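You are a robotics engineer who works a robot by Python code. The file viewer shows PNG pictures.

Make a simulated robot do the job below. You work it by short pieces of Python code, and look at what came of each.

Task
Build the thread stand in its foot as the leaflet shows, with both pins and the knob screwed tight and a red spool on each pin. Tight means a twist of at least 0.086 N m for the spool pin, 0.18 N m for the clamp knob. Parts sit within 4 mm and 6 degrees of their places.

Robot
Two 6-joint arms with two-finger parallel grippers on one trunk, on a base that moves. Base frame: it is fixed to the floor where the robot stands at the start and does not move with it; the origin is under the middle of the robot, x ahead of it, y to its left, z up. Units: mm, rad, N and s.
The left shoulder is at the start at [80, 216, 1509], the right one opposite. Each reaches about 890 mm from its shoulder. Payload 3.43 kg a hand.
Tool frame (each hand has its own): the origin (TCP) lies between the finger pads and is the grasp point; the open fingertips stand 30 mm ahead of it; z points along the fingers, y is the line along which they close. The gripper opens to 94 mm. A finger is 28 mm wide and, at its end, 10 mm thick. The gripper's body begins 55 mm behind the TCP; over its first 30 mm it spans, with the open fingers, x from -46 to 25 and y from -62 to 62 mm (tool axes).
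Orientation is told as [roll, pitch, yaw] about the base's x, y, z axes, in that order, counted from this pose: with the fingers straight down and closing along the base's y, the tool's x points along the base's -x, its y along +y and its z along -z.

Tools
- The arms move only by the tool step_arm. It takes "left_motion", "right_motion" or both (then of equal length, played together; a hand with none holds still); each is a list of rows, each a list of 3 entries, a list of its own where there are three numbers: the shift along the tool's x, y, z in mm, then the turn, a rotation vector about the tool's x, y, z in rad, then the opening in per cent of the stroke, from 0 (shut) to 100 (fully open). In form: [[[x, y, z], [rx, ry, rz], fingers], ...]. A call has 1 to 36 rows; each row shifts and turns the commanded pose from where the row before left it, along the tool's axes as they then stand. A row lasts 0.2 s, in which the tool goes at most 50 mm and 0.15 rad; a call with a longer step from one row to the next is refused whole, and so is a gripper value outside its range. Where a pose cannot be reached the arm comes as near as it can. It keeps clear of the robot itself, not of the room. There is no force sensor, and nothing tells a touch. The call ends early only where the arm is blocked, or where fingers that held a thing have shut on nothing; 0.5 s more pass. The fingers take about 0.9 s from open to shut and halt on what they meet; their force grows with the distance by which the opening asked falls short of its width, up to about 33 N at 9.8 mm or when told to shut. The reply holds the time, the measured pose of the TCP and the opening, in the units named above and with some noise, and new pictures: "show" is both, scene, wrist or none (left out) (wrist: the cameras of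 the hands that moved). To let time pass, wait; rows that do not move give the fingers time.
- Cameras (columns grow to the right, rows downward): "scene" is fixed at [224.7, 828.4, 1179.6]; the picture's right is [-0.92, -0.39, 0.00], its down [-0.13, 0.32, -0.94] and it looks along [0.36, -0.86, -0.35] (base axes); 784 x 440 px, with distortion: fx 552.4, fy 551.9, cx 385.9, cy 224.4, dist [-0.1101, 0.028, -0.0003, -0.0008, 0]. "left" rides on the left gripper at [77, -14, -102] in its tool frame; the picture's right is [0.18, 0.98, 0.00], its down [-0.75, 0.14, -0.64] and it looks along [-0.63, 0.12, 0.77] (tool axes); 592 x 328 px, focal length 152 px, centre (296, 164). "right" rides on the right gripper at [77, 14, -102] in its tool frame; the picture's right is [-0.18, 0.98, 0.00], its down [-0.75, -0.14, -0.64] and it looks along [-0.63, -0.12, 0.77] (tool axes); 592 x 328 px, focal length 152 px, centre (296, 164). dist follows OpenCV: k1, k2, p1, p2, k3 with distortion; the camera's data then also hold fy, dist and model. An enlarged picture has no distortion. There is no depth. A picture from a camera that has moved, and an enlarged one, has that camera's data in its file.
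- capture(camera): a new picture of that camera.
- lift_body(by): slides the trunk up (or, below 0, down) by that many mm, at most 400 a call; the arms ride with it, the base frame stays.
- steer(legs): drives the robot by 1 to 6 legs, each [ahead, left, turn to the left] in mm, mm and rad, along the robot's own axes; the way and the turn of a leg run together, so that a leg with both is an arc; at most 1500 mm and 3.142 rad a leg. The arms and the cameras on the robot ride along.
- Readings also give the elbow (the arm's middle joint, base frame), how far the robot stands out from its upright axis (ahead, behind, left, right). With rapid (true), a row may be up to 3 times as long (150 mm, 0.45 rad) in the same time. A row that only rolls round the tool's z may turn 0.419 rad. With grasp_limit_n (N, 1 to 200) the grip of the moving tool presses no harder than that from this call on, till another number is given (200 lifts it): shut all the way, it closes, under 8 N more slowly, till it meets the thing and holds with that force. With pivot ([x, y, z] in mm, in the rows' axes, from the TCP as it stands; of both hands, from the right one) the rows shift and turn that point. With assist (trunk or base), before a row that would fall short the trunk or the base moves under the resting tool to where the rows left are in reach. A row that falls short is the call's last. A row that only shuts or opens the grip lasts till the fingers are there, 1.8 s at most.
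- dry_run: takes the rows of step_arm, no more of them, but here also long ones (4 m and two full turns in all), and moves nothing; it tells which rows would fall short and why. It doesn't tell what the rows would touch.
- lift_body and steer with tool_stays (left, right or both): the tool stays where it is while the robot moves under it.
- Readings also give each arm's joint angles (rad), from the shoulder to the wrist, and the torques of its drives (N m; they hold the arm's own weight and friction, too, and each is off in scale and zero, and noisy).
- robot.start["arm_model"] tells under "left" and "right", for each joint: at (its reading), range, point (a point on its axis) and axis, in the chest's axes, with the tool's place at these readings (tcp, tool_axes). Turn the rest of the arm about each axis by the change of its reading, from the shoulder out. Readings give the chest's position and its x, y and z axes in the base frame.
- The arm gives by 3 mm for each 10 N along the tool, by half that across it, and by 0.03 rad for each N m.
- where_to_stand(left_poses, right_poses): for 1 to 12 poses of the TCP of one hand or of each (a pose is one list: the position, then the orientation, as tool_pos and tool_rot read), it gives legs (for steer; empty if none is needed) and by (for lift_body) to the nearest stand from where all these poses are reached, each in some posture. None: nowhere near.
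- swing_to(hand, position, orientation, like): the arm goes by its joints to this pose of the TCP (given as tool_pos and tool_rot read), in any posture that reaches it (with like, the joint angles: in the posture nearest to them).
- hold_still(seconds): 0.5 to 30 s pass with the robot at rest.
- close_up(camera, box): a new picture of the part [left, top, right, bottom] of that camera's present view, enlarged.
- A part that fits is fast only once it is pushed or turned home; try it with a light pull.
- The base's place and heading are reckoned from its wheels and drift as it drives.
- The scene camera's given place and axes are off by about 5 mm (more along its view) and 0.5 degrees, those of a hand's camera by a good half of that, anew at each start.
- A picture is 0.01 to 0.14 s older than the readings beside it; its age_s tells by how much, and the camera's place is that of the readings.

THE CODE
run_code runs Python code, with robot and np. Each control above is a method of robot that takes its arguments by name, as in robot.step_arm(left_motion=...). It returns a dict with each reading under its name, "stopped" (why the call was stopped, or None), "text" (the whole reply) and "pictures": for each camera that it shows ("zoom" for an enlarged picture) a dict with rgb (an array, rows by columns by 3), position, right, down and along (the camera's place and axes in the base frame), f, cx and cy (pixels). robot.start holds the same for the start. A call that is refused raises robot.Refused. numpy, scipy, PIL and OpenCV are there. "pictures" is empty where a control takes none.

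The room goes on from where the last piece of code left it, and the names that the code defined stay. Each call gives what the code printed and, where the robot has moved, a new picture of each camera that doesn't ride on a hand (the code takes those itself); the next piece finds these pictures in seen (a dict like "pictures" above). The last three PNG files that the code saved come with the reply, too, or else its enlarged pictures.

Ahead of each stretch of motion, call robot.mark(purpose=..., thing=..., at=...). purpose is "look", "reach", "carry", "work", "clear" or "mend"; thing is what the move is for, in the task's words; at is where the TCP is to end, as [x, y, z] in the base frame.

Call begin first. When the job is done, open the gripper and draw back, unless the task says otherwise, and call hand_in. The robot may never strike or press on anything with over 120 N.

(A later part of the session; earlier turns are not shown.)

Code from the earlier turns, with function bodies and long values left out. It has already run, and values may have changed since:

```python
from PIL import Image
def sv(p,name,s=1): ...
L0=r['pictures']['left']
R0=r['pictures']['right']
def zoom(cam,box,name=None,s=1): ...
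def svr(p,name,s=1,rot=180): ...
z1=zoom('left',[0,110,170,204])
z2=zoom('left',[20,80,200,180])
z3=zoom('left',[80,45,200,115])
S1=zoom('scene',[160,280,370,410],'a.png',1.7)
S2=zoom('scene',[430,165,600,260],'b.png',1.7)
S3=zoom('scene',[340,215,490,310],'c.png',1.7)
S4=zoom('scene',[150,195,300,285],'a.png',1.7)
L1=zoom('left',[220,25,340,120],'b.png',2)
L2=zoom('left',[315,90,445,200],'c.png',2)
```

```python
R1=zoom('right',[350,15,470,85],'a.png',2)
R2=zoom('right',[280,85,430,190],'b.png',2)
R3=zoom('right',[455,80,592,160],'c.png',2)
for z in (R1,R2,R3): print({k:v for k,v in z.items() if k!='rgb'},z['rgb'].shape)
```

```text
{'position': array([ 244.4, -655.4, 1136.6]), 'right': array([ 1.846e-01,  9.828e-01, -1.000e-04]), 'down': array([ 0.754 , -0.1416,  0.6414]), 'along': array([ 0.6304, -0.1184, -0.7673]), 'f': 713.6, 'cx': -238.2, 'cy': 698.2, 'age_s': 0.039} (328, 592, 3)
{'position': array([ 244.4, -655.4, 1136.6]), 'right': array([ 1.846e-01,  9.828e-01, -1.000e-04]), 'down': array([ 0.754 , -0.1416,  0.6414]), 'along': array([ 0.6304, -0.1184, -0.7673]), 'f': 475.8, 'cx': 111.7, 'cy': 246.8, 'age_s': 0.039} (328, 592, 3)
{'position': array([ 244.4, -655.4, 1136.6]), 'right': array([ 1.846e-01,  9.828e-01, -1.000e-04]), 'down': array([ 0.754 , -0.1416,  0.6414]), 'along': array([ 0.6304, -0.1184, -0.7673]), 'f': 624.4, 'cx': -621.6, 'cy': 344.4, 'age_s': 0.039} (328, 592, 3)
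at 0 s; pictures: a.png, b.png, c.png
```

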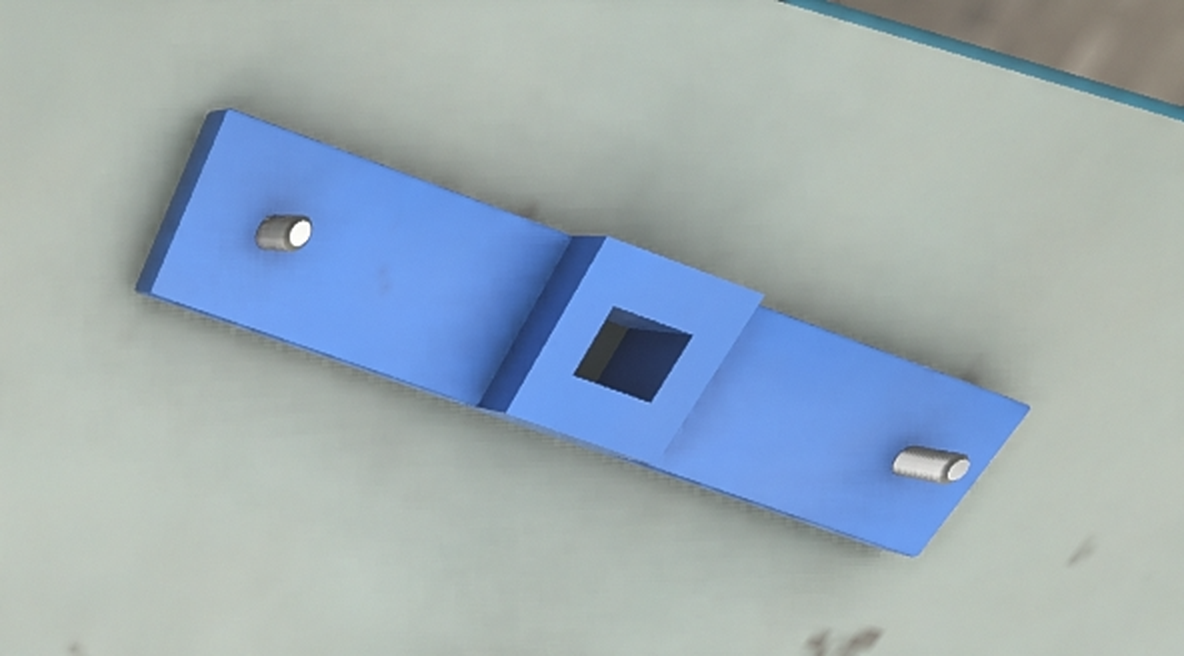

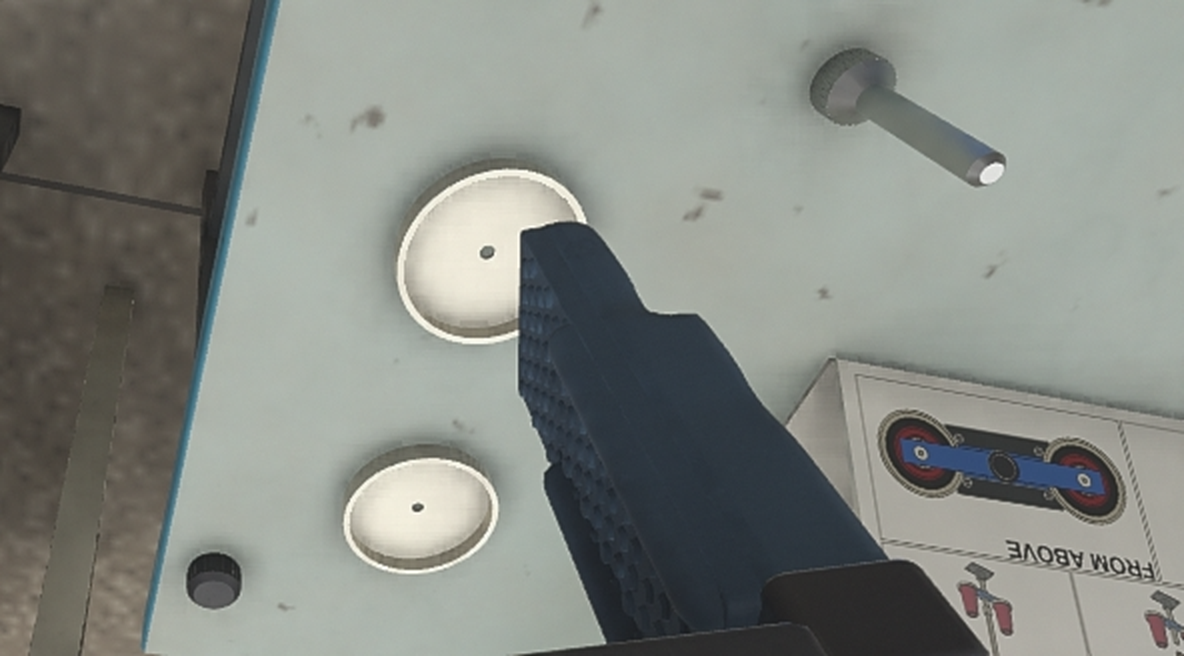

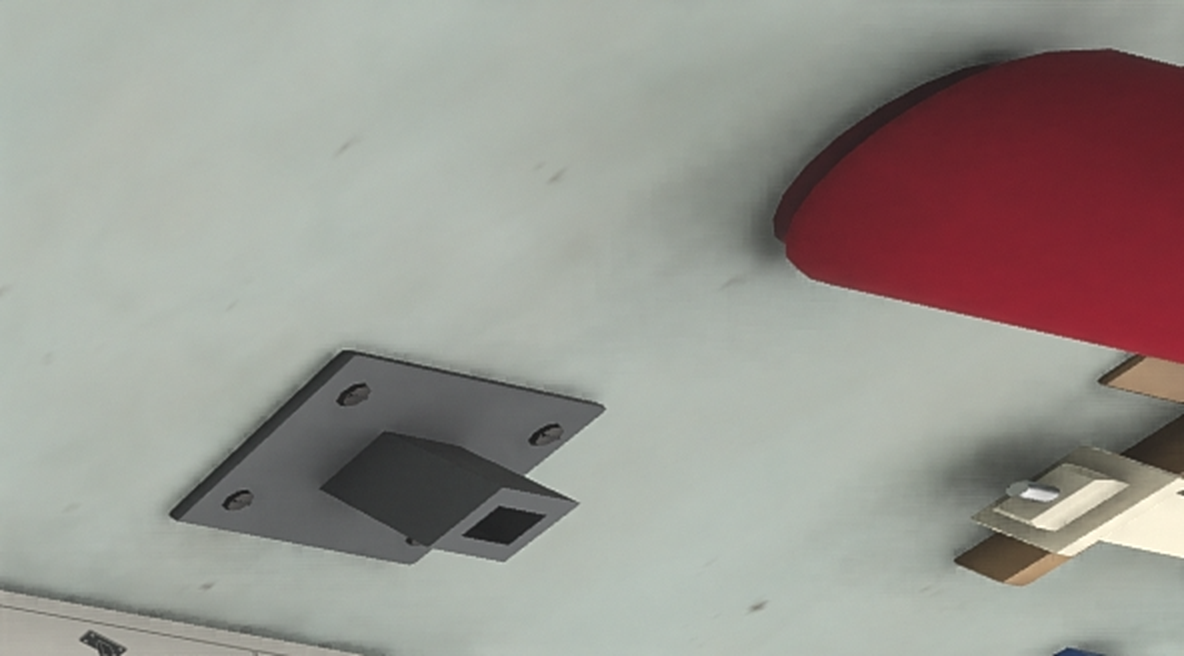

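```python
np.set_printoptions(precision=2,suppress=True,linewidth=150)
def ray(p,u,v,s=1):
    u=u/s; v=v/s
    d=np.array(p['along'])+np.array(p['right'])*(u-p['cx'])/p['f']+np.array(p['down'])*(v-p['cy'])/p['f']
    return np.array(p['position'],float),d/np.linalg.norm(d)
def tri(*rays):
    A=np.zeros((3,3));b=np.zeros(3)
    for o,d in rays:
        M=np.eye(3)-np.outer(d,d);A+=M;b+=M@o
    X=np.linalg.solve(A,b)
    return X,np.array([np.linalg.norm(np.cross(X-o,d)) for o,d in rays])
def onz(r,z):
    o,d=r; return o+d*(z-o[2])/d[2]
def proj(p,X,s=1):
    D=np.array(X,float)-p['position']
    w=D@p['along']
    return np.stack([(p['cx']+p['f']*(D@p['right'])/w)*s,(p['cy']+p['f']*(D@p['down'])/w)*s],-1)
obs={
'sockTop_nearL':[(S3,561,272,1.7),(L1,474,493,2),(R3,579,503,2)],
'sockTop_farL':[(S3,488,246,1.7),(L1,445,561,2),(R3,503,562,2)],
'sockTop_nearR':[(S3,650,236,1.7),(L1,376,435,2),(R3,504,487,2)],
'sockTop_farR':[(S3,577,211,1.7),(L1,347,506,2),(R3,430,547,2)],
'screw_nearL':[(S3,517,459,1.7),(L1,573,475,2),(R3,549,434,2)],
'screw_farL':[(S3,387,406,1.7),(L1,518,583,2)],
'screw_nearR':[(L1,339,328,2),(R3,355,395,2)],
'screw_farR':[(L1,294,454,2),(R3,239,501,2)],
'studA_top':[(S2,859,519,1.7),(R1,958,468,2)],
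'studB_top':[(S2,1167,386,1.7),(R1,300,233,2)],
'pinR_top':[(S2,712,176,1.7),(R2,991,172,2)],
'dish1_hole':[(S2,620,320,1.7),(R2,487,253,2)],
'dish2_hole':[(S2,226,238,1.7),(R2,417,508,2)],
'knob_top':[(S2,236,101,1.7),(R2,213,593,2)],
'spool1_top':[(S3,803,112,1.7),(L1,807,258,2)],
'lp_collar_top_1':[(S1,911,385,1.7),(L2,731,197,2)],
'lp_collar_top_2':[(S1,884,397,1.7),(L2,747,211,2)],
'lp_collar_top_3':[(S1,806,347,1.7),(L2,684,266,2)],
'lp_collar_top_4':[(S1,833,335,1.7),(L2,667,254,2)],
'up_sleeve_1':[(S1,206,499,1.7),(L2,755,457,2)],
'up_sleeve_2':[(S1,155,455,1.7),(L2,711,488,2)],
'up_sleeve_3':[(S1,293,394,1.7),(L2,669,460,2)],
'up_sleeve_4':[(S1,346,437,1.7),(L2,712,428,2)],
'guide_eye_far':[(S1,145,64,1.7),(L2,276,629,2)],
'arm_hub_1':[(S2,1030,491,1.7),(R1,765,294,2)],
'arm_hub_2':[(S2,1103,460,1.7),(R1,608,236,2)],
'arm_hub_3':[(S2,1010,433,1.7),(R1,507,411,2)],
'arm_c1':[(S2,863,603,1.7),(R1,1030,407,2)],
'arm_c2':[(S2,768,573,1.7),(R1,919,556,2)],
'arm_c3':[(S2,1240,433,1.7),(R1,230,109,2)],
'arm_c4':[(S2,1149,408,1.7),(R1,151,291,2)],
}
for k,o in obs.items():
    X,e=tri(*[ray(*a) for a in o]); print(k,X,e)
```

```text
sockTop_nearL [577.38 -84.6  767.9 ] [1.35 2.13 3.05]
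sockTop_farL [600.38 -93.17 767.8 ] [1.62 2.12 3.09]
sockTop_nearR [ 565.48 -114.6   768.06] [1.53 1.74 2.82]
sockTop_farR [ 588.32 -123.69  768.03] [1.51 1.57 2.78]
screw_nearL [577.29 -56.87 729.62] [1.09 2.09 2.79]
screw_farL [616.51 -71.33 730.41] [0.04 0.04]
screw_nearR [ 547.84 -134.76  728.83] [2.35 2.35]
screw_farR [ 589.01 -151.17  728.98] [2.28 2.28]
studA_top [ 349.02 -341.92  749.94] [1.55 1.55]
studB_top [ 277.56 -496.23  750.15] [1.64 1.64]
pinR_top [ 410.45 -425.18  822.3 ] [1.28 1.28]
dish1_hole [ 459.09 -571.84  726.27] [1.78 1.78]
dish2_hole [ 609.73 -612.52  726.51] [1.79 1.79]
knob_top [ 640.55 -736.14  743.09] [0.85 0.85]
spool1_top [489.16  -3.46 850.48] [0.57 0.57]
lp_collar_top_1 [580.05 267.6  754.  ] [1. 1.]
lp_collar_top_2 [583.17 276.53 755.57] [0.17 0.17]
lp_collar_top_3 [612.14 265.6  756.1 ] [0.51 0.51]
lp_collar_top_4 [609.45 256.33 754.53] [1.16 1.16]
up_sleeve_1 [708.86 372.29 753.31] [0.46 0.46]
up_sleeve_2 [733.06 363.   753.33] [0.27 0.27]
up_sleeve_3 [719.9  329.5  753.06] [0.89 0.89]
up_sleeve_4 [696.   338.69 752.67] [0.73 0.73]
guide_eye_far [913.62 178.   734.96] [0.41 0.41]
arm_hub_1 [ 307.28 -394.19  746.34] [1.56 1.56]
arm_hub_2 [ 290.34 -430.35  746.2 ] [1.79 1.79]
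arm_hub_3 [ 318.75 -443.98  746.48] [2.01 2.01]
arm_c1 [ 343.17 -317.92  734.02] [1.67 1.67]
arm_c2 [ 371.47 -330.51  734.26] [1.75 1.75]
arm_c3 [ 255.04 -507.18  734.11] [1.8 1.8]
arm_c4 [ 283.18 -520.74  734.25] [1.82 1.82]
at 0 s; pictures: none, as the robot has not moved
```

```python
z=zoom('scene',[484,0,784,440],'a.png',1.7)
z=zoom('scene',[370,0,720,170],'b.png',1.7)
z=zoom('right',[300,0,592,100],'c.png',2)
for i in range(4):
    r=robot.capture(camera='left'); print(r.keys(), r['pictures']['left']['position'], r['pictures']['left']['along'])
print(L0['position'],R0['position'])
print({k:v for k,v in robot.start['pictures']['scene'].items() if k!='rgb'})
print([m for m in dir(robot) if not m.startswith('_')])
```

```text
dict_keys(['stopped', 'text', 'taken', 'pictures']) [ 464.3  -30.4 1116.4] [ 0.63  0.12 -0.77]
dict_keys(['stopped', 'text', 'taken', 'pictures']) [ 464.3  -30.4 1116.4] [ 0.63  0.12 -0.77]
dict_keys(['stopped', 'text', 'taken', 'pictures']) [ 464.3  -30.4 1116.4] [ 0.63  0.12 -0.77]
dict_keys(['stopped', 'text', 'taken', 'pictures']) [ 464.3  -30.4 1116.4] [ 0.63  0.12 -0.77]
[ 464.3  -30.4 1116.4] [ 244.4 -655.4 1136.6]
{'position': array([ 224.7,  828.4, 1179.6]), 'right': array([-0.92, -0.39,  0.  ]), 'down': array([-0.13,  0.32, -0.94]), 'along': array([ 0.36, -0.86, -0.35]), 'f': 552.4, 'cx': 385.9, 'cy': 224.4, 'fy': 551.9, 'dist': array([-0.11,  0.03, -0.  , -0.  ,  0.  ]), 'model': 'radial', 'age_s': 0.061}
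['Refused', 'start']
at 0 s; pictures: a.png, b.png, c.png
```

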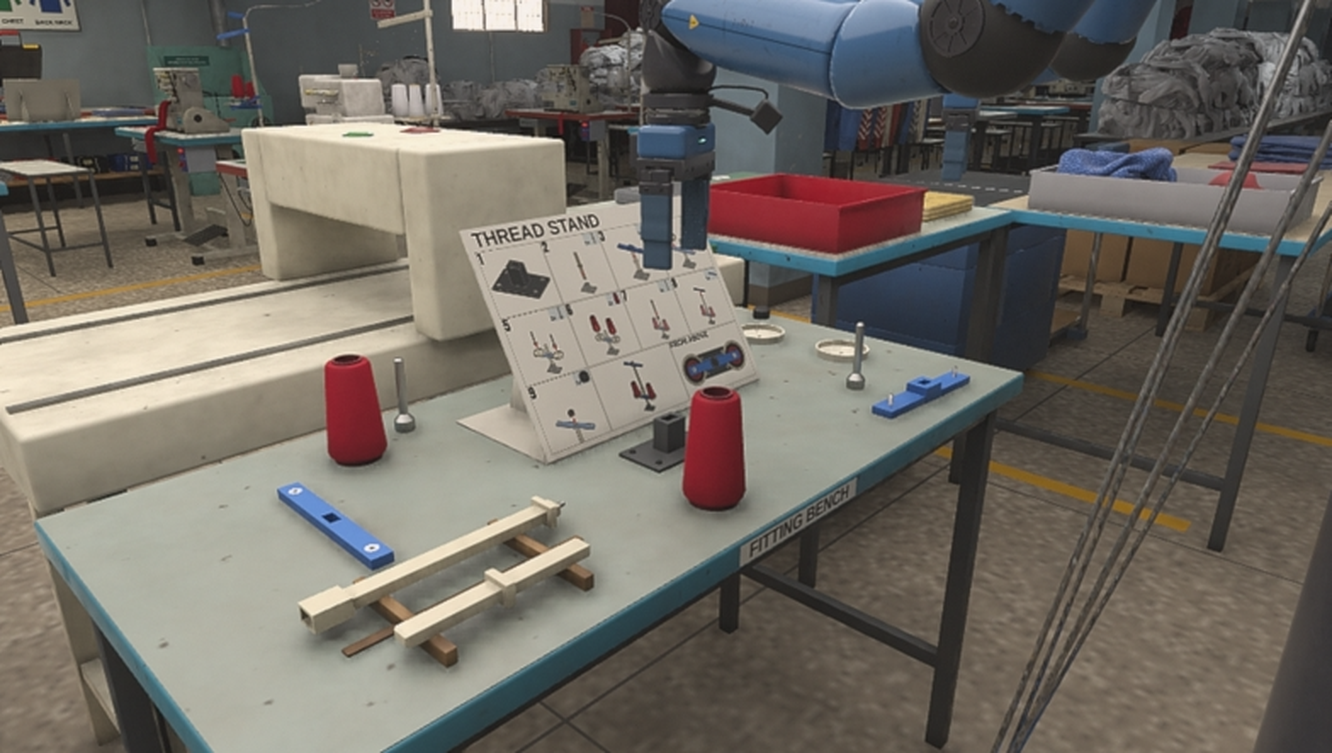

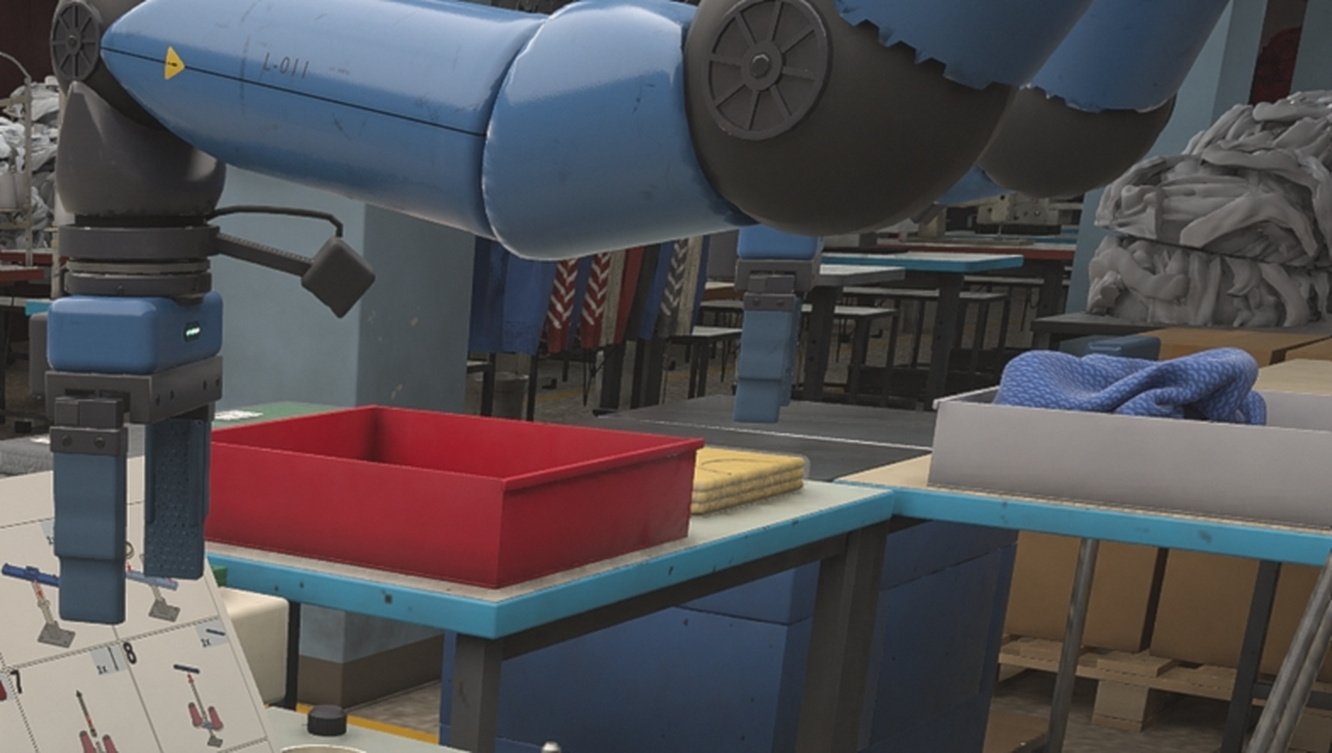

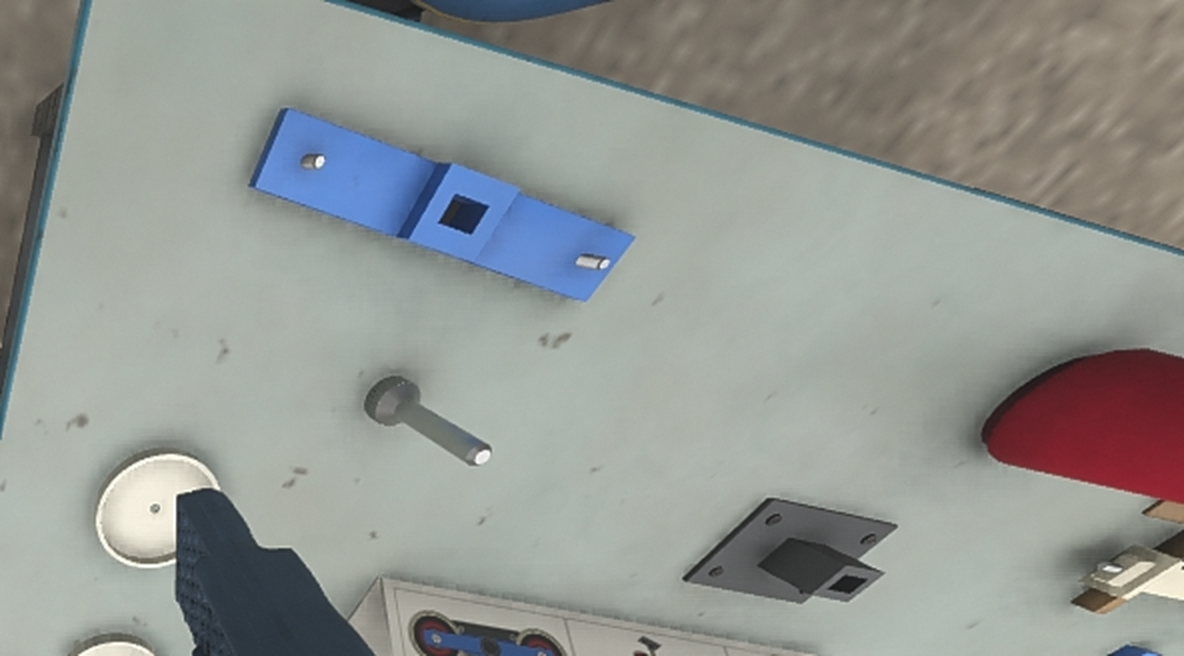

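```python
from scipy.spatial.transform import Rotation as Rot, Slerp
from scipy.optimize import least_squares
import cv2
R_DOWN=np.diag([-1.,1.,-1.])
def rpy2R(rpy): return Rot.from_euler('xyz',rpy).as_matrix()@R_DOWN
def R2rpy(R): return Rot.from_matrix(R@R_DOWN.T).as_euler('xyz')
def rv(v): return Rot.from_rotvec(np.array(v,float)).as_matrix()
def Rz(a): return rv([0,0,a])
AM=robot.start['arm_model']
JI=[0,1,3,4,5,6]
def rodr(ax,a):
    K=np.array([[0,-ax[2],ax[1]],[ax[2],0,-ax[0]],[-ax[1],ax[0],0]])
    return np.eye(3)+np.sin(a)*K+(1-np.cos(a))*K@K
def fk(h,q,pts=False):
    m=AM[h];R=np.eye(3);t=np.zeros(3);P=[]
    for i in range(7):
        p=np.array(m['point'][i]);P.append(R@p+t)
        if i==2: continue
        ax=np.array(m['axis'][i]);ax=ax/np.linalg.norm(ax)
        Ri=rodr(ax,q[i]-m['at'][i])
        t=R@(p-Ri@p)+t;R=R@Ri
    pos=R@np.array(m['tcp'])+t;Rt=R@np.array(m['tool_axes']).T
    return (pos,Rt,np.array(P)) if pts else (pos,Rt)
def ik(h,pos,R,chest,q0):
    # chest=(x,y,z,heading)
    C=Rz(chest[3]);p=C.T@(np.array(pos)-np.array(chest[:3]));Rc=C.T@R
    rg=np.array(AM[h]['range'])[JI]
    def f(x):
        q=np.zeros(7);q[JI]=x
        a,b=fk(h,q)
        return np.r_[a-p,300*Rot.from_matrix(b@Rc.T).as_rotvec()]
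    x0=np.clip(np.array(q0)[JI],rg[:,0]+1e-3,rg[:,1]-1e-3)
    s=least_squares(f,x0,bounds=(rg[:,0],rg[:,1]),max_nfev=60)
    q=np.zeros(7);q[JI]=s.x
    return q,np.linalg.norm(s.fun)
SF=zoom('scene',[0,0,784,440])
SOCK=np.array([582.9,-104.0,768.]);YAW=np.radians(-21.2)
e1=Rz(YAW)[:,0];e2=Rz(YAW)[:,1];ez=np.array([0,0,1.])
def toB(X): D=np.array(X)-SOCK; return np.array([D@e1,D@e2,X[2]])
def frB(a,b,z): return np.array([*(SOCK+a*e1+b*e2)[:2],z])
TZ=722.5
for k,(p,u,v,s,zz) in {'bench near R':(SF,1023,374,1.7,TZ),'bench far L':(SF,34,523,1.7,TZ),'bench front':(SF,400,750,1.7,TZ),'bench left':(SF,212,750,1.7,TZ),'far R':(S2,118,97,1.7,TZ),
  'leaf botL':(SF,547,462,1.7,TZ),'leaf botR':(SF,759,381,1.7,TZ),'leaf back':(SF,457,421,1.7,TZ),'pinL top':(S4,747,111,1.7,822.3),'spool2 top':(S4,482,114,1.7,850.5),
  'guide1':(S1,81,58,1.7,734.7),'guide2':(S1,154,33,1.7,734.7),'guide3':(S1,488,274,1.7,734.7),'guide4':(S1,410,306,1.7,734.7),
  'gh1':(S1,236,153,1.7,734.7),'gh2':(S1,273,139,1.7,734.7),'gh3':(S1,306,161,1.7,734.7),'gh4':(S1,269,177,1.7,734.7),
  'leg R':(SF,937,745,1.7,0),'legRfar':(SF,729,630,1.7,0)}.items():
    X=onz(ray(p,u,v,s),zz);print(k,X,toB(X))
X,e=tri(ray(SF,458,229,1.7),ray(R0,1088,522,2));print('leaf topL',X,toB(X),e)
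for uv in [(1332,540),(1262,750),(1308,0),(993,750),(1332,130),(1005,750)]:
    o,d=ray(SF,*uv,1.7);print(uv,d, o+d*(0-o[1])/d[1], o+d*(400-o[1])/d[1])
print(toB([0,0,0]))
A=zoom('scene',[225,340,315,400],'a.png',1.7)
B=zoom('scene',[275,285,375,365],'b.png',1.7)
C=zoom('scene',[160,335,260,391],'c.png',1.7)
S5,S6,S7=A,B,C
```

```text
bench near R [ 192.68 -580.01  722.5 ] [-191.67 -584.91  722.5 ]
bench far L [1144.03  330.11  722.5 ] [366.17 607.65 722.5 ]
bench front [580.69 445.06 722.5 ] [-200.61  511.1   722.5 ]
bench left [703.28 496.69 722.5 ] [-104.99  603.58  722.5 ]
far R [ 705.27 -794.91  722.5 ] [ 363.94 -599.9   722.5 ]
leaf botL [718.94 -11.67 722.5 ] [ 93.44 135.28 722.5 ]
leaf botR [ 562.93 -389.49  722.5 ] [  84.62 -273.39  722.5 ]
leaf back [895.17 -77.84 722.5 ] [281.67 137.32 722.5 ]
pinL top [926.51 -32.65 822.3 ] [294.56 190.78 822.3 ]
spool2 top [925.45  60.53 850.5 ] [259.87 277.27 850.5 ]
guide1 [934.97 182.7  734.7 ] [224.57 394.62 734.7 ]
guide2 [926.45 160.05 734.7 ] [224.82 370.41 734.7 ]
guide3 [733.61 239.43 734.7 ] [ 16.32 374.68 734.7 ]
guide4 [742.64 261.22 734.7 ] [ 16.86 398.27 734.7 ]
gh1 [846.27 212.32 734.7 ] [131.16 390.15 734.7 ]
gh2 [842.1 201.2 734.7] [131.29 378.28 734.7 ]
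gh3 [823.73 208.1  734.7 ] [111.67 378.07 734.7 ]
gh4 [827.17 219.95 734.7 ] [110.59 390.36 734.7 ]
leg R [ 241.06 -554.46    0.  ] [-155.81 -543.59    0.  ]
legRfar [ 702.43 -736.68    0.  ] [ 340.23 -546.64    0.  ]
leaf topL [853.11 -56.13 985.63] [234.61 142.35 985.63] [3.74 3.74]
(1332, 540) [-0.29 -0.87 -0.4 ] [-54.94   0.   796.37] [ 80.09 400.   981.41]
(1262, 750) [-0.26 -0.78 -0.57] [-50.64   0.   568.97] [ 82.31 400.   863.82]
(1308, 0) [-0.2  -0.98  0.05] [  54.41    0.   1221.78] [ 136.64  400.   1201.41]
(993, 750) [-0.04 -0.77 -0.64] [178.14   0.   486.37] [200.62 400.   821.1 ]
(1332, 130) [-0.24 -0.97 -0.06] [  19.67    0.   1131.25] [ 118.67  400.   1154.59]
(1005, 750) [-0.05 -0.77 -0.64] [166.63   0.   490.53] [194.67 400.   823.25]
[-581.06 -113.83    0.  ]
at 0 s; pictures: a.png, b.png, c.png
```

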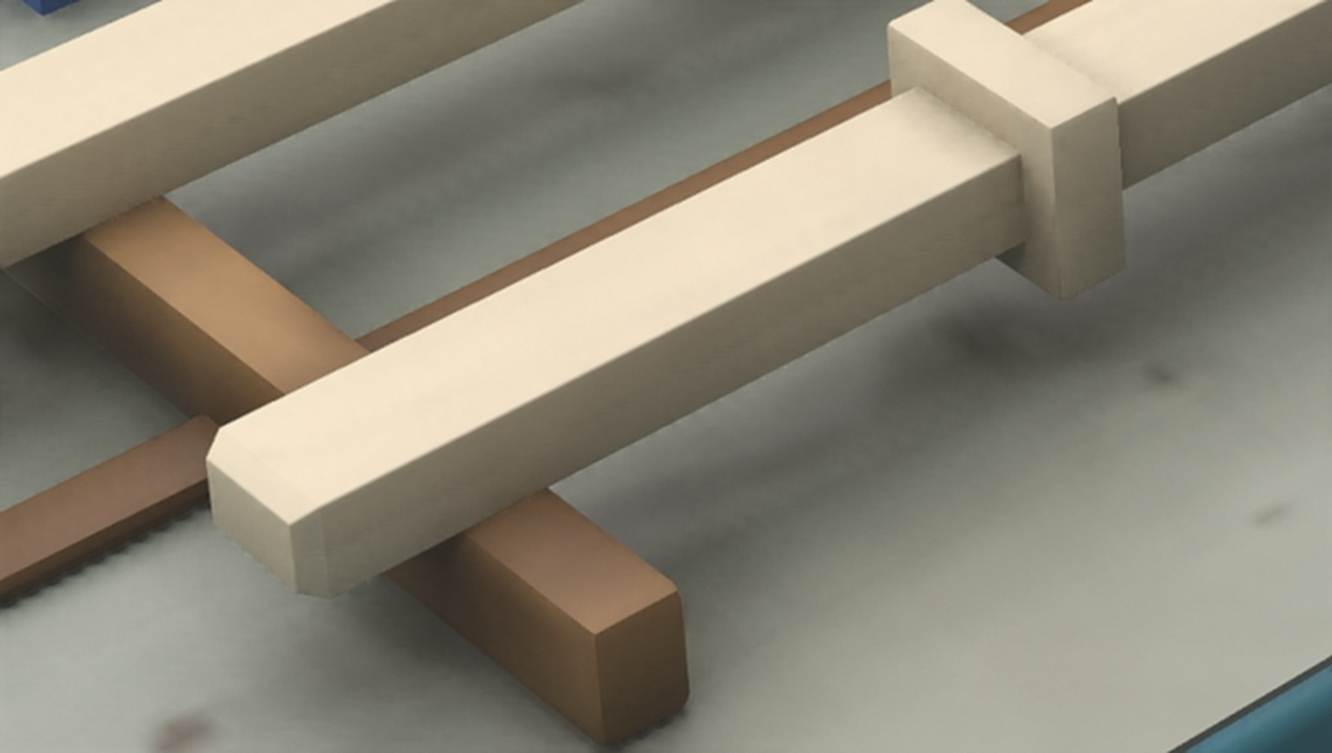

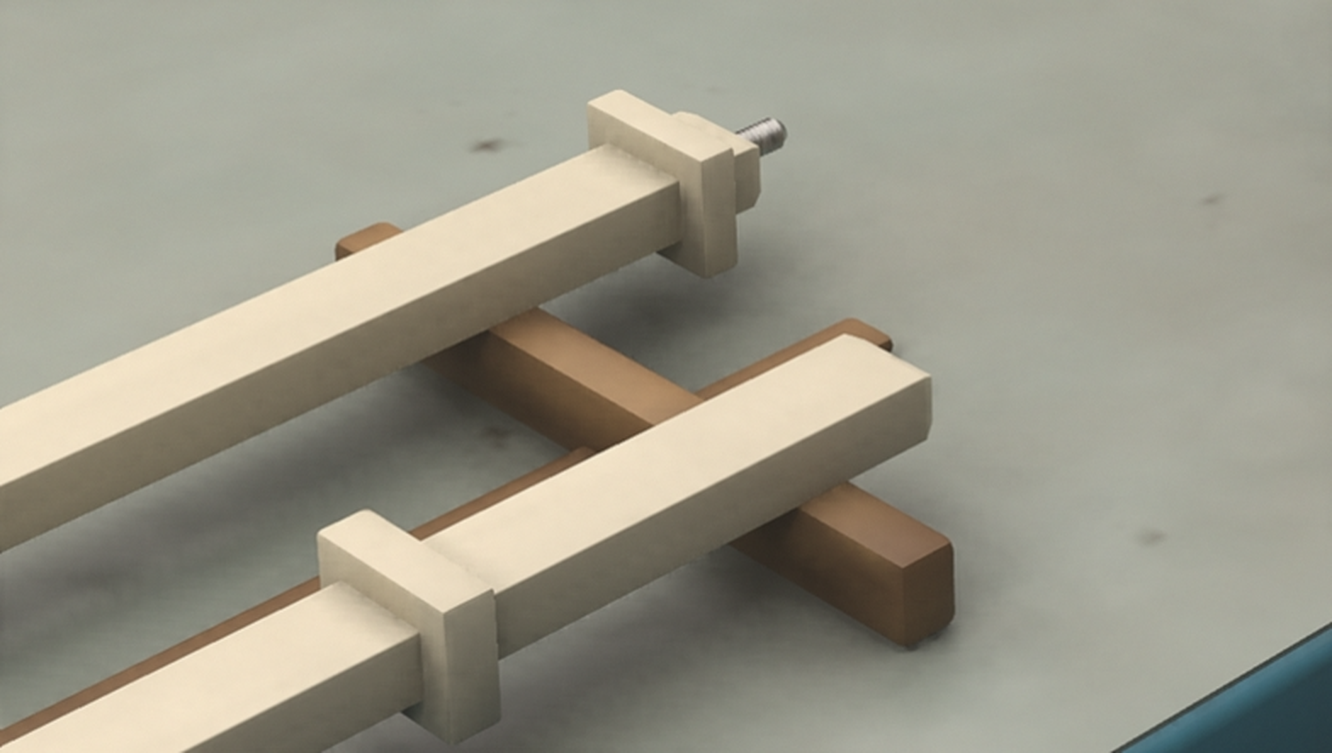

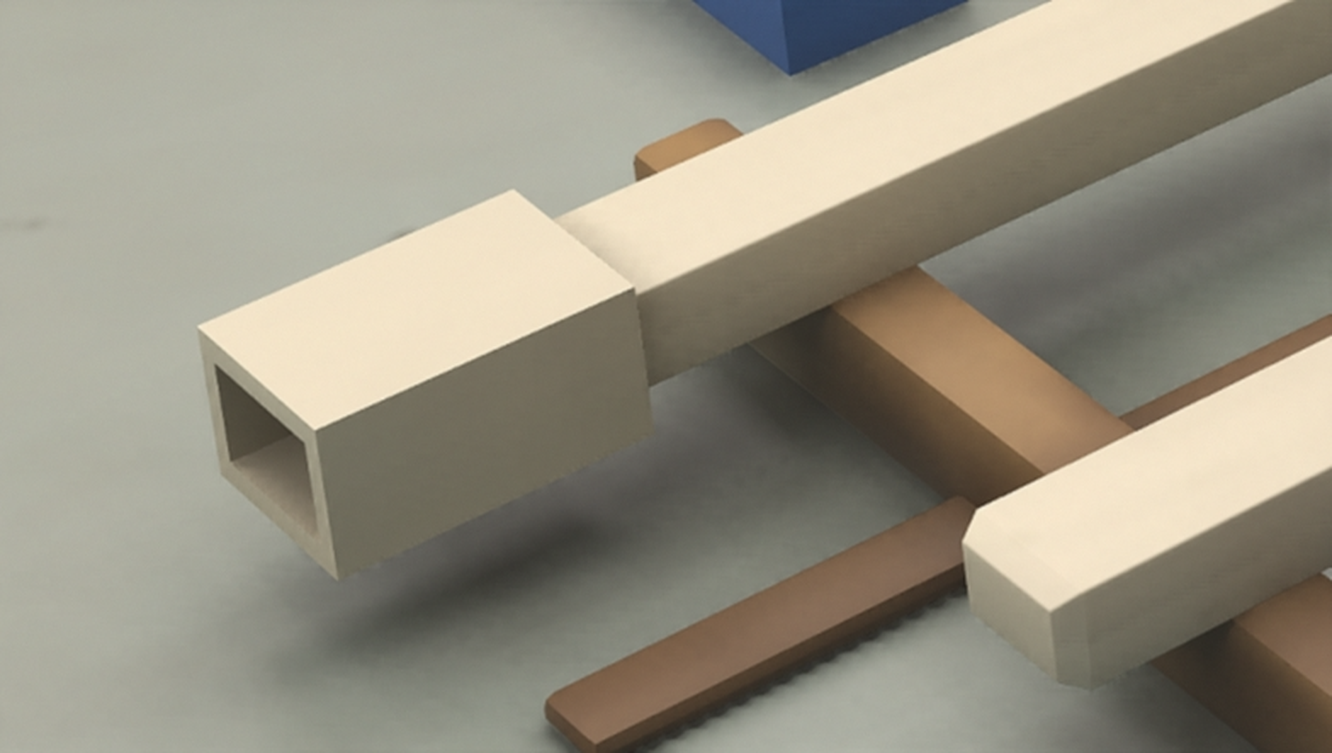

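```python
for k,(p,u,v,s,zz) in {
 'lp endL near (cham start)':(S5,320,512,1.7,749.5),'lp endL far':(S5,220,428,1.7,749.5),'lp tipL near':(S5,290,526,1.7,748),'lp tipL far':(S5,207,458,1.7,748),
 'lp collar L near':(S5,1019,154,1.7,749.5),'lp collar L far':(S5,916,88,1.7,749.5),
 'lp collar L near2':(S6,417,633,1.7,749.5),'lp collar L far2':(S6,338,582,1.7,749.5),
 'c1':(S6,443,614,1.7,754.5),'c2':(S6,494,589,1.7,754.5),'c3':(S6,366,509,1.7,754.5),'c4':(S6,317,532,1.7,754.5),
 'lp endR near':(S6,922,378,1.7,749.5),'lp endR far':(S6,843,335,1.7,749.5),'lp tipR near':(S6,931,376,1.7,748),
 'sl1':(S7,315,431,1.7,752.8),'sl2':(S7,198,327,1.7,752.8),'sl3':(S7,513,190,1.7,752.8),'sl4':(S7,634,288,1.7,752.8),
 'up collar near':(S6,678,181,1.7,749.5),'up collar far':(S6,605,145,1.7,749.5),
 'uc1':(S6,701,162,1.7,754.5),'uc2':(S6,733,148,1.7,754.5),'uc3':(S6,620,89,1.7,754.5),'uc4':(S6,587,102,1.7,754.5),
 'tenon':(S6,759,146,1.7,748),'stud':(S6,779,131,1.7,743.5)}.items():
    X=onz(ray(p,u,v,s),zz);print(k,X,toB(X))
# rectified leaflet cell 2 and 3
z=zoom('scene',[325,130,375,175],'a.png',2)
z=zoom('right',[470,205,510,245]); svr(z,'b.png',2)
z=zoom('left',[100,150,160,200]); svr(z,'c.png',2)
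```

```text
lp endL near (cham start) [622.68 360.9  749.5 ] [-131.03  447.82  749.5 ]
lp endL far [641.62 352.99 749.5 ] [-110.51  447.3   749.5 ]
lp tipL near [625.51 362.47 748.  ] [-128.96  450.3   748.  ]
lp tipL far [641.01 356.22 748.  ] [-112.25  450.09  748.  ]
lp collar L near [589.94 274.76 749.5 ] [-130.4   355.67  749.5 ]
lp collar L far [608.19 267.67 749.5 ] [-110.83  355.66  749.5 ]
lp collar L near2 [590.21 274.76 749.5 ] [-130.15  355.77  749.5 ]
lp collar L far2 [608.44 267.61 749.5 ] [-110.57  355.7   749.5 ]
c1 [585.03 275.4  754.5 ] [-135.21  354.49  754.5 ]
c2 [581.48 266.69 754.5 ] [-135.37  345.09  754.5 ]
c3 [610.91 255.18 754.5 ] [-103.78  345.    754.5 ]
c4 [614.33 263.63 754.5 ] [-103.64  354.11  754.5 ]
lp endR near [553.19 179.65 749.5 ] [-130.28  253.71  749.5 ]
lp endR far [571.24 172.4  749.5 ] [-110.83  253.48  749.5 ]
lp tipR near [553.26 176.25 748.  ] [-128.98  250.56  748.  ]
sl1 [709.83 372.15 752.8 ] [-53.84 489.83 752.8 ]
sl2 [734.41 362.43 752.8 ] [-27.42 489.65 752.8 ]
sl3 [721.5  329.02 752.8 ] [-27.38 453.84 752.8 ]
sl4 [696.81 338.81 752.8 ] [-53.93 454.03 752.8 ]
up collar near [621.76 136.52 749.5 ] [-50.75 238.29 749.5 ]
up collar far [640.05 129.88 749.5 ] [-31.29 238.72 749.5 ]
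uc1 [616.76 136.97 754.5 ] [-55.57 236.9  754.5 ]
uc2 [614.05 130.28 754.5 ] [-55.68 229.69 754.5 ]
uc3 [643.18 118.49 754.5 ] [-24.26 229.23 754.5 ]
uc4 [646.14 125.14 754.5 ] [-23.9 236.5 754.5]
tenon [616.1  117.15 748.  ] [-49.02 218.19 748.  ]
stud [619.52 103.28 743.5 ] [-40.81 206.5  743.5 ]
at 0 s; pictures: a.png, b.png, c.png
```

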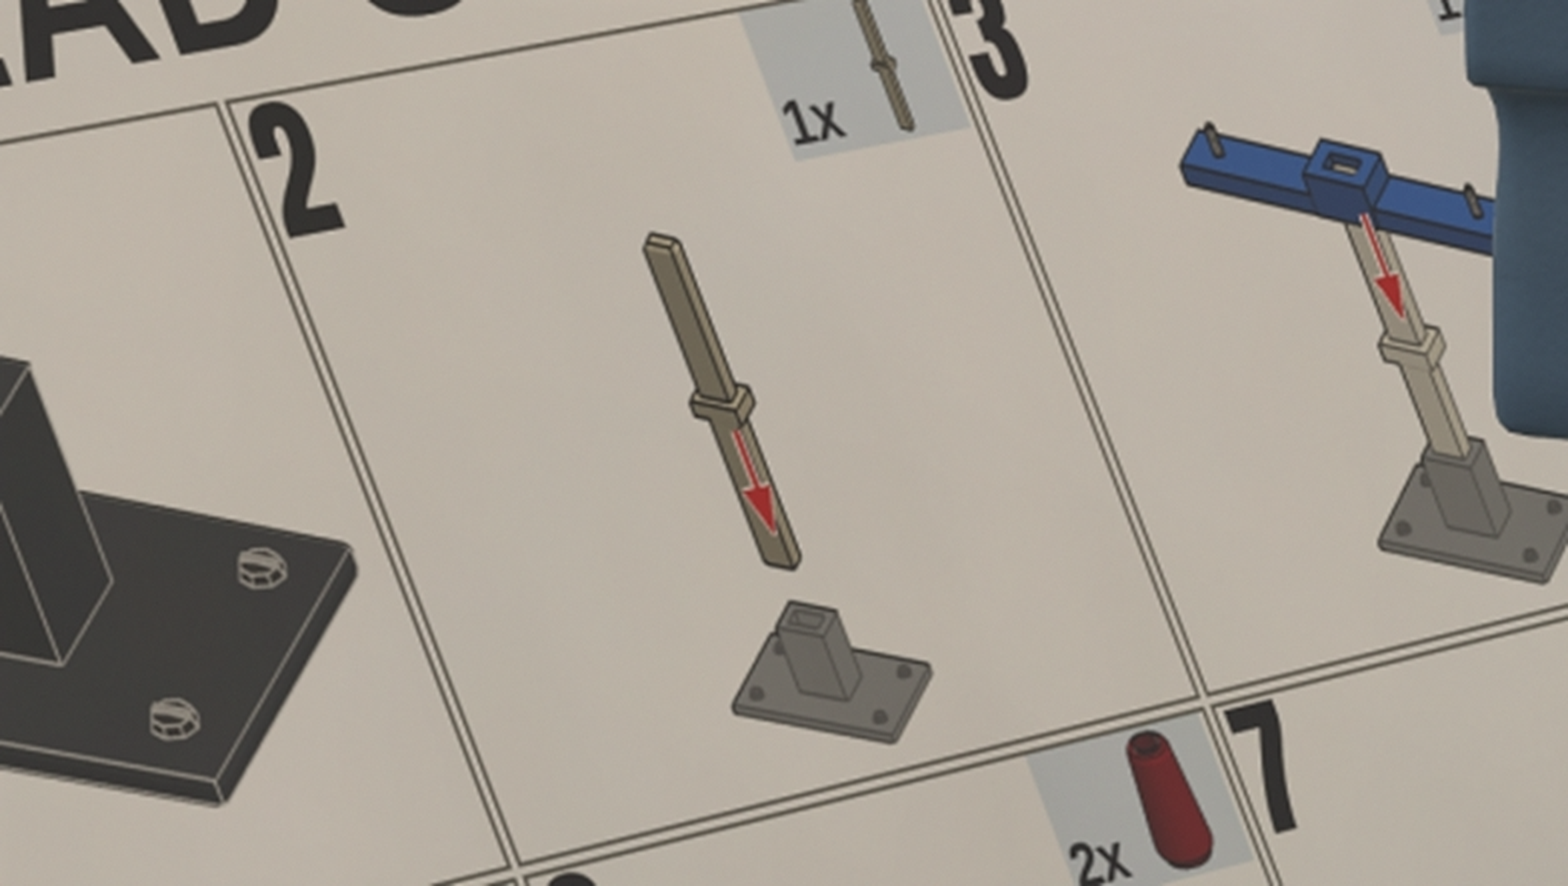

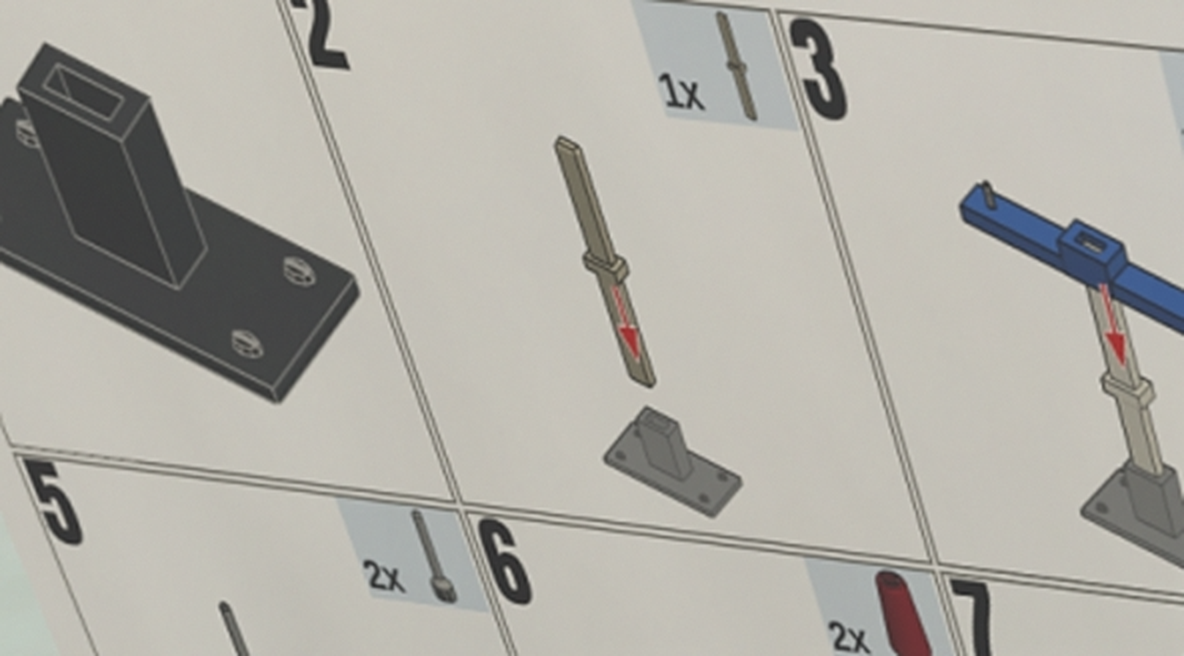

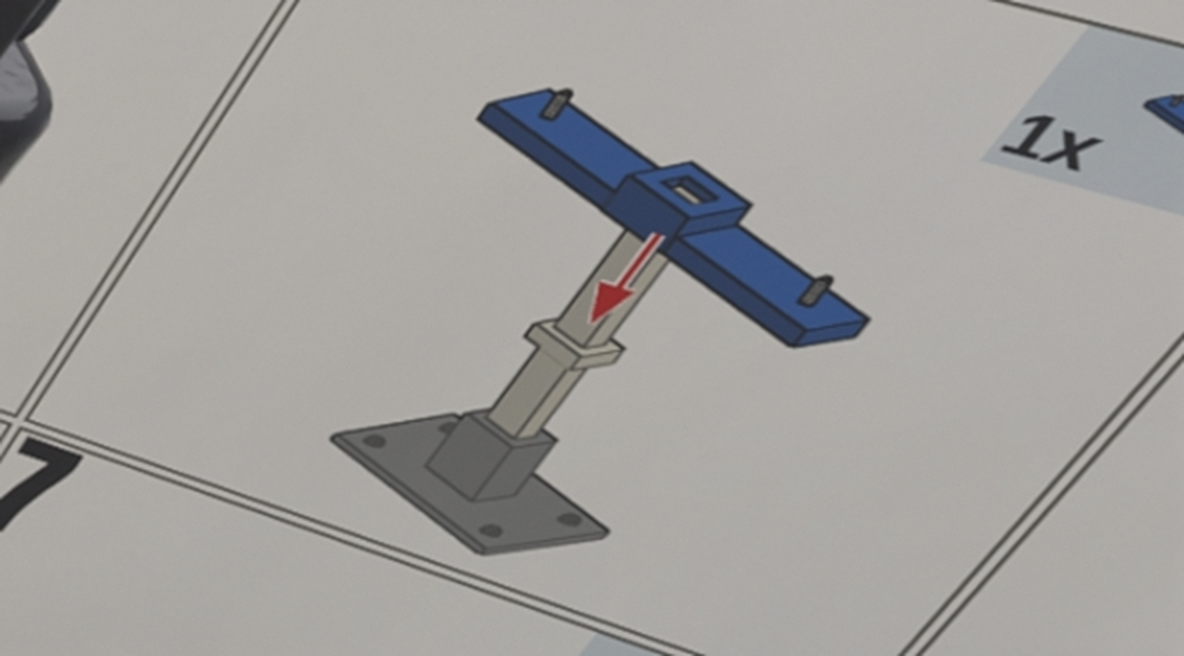

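```python
S8=zoom('scene',[470,175,580,237],'a.png',2)
S9=zoom('scene',[420,160,520,216],'b.png',2)
S10=zoom('scene',[350,230,450,286],'c.png',2)
print(S8['f'],S9['f'],S10['f'])
```

```text
3840.1 4282.1 4316.3
at 0 s; pictures: a.png, b.png, c.png
```

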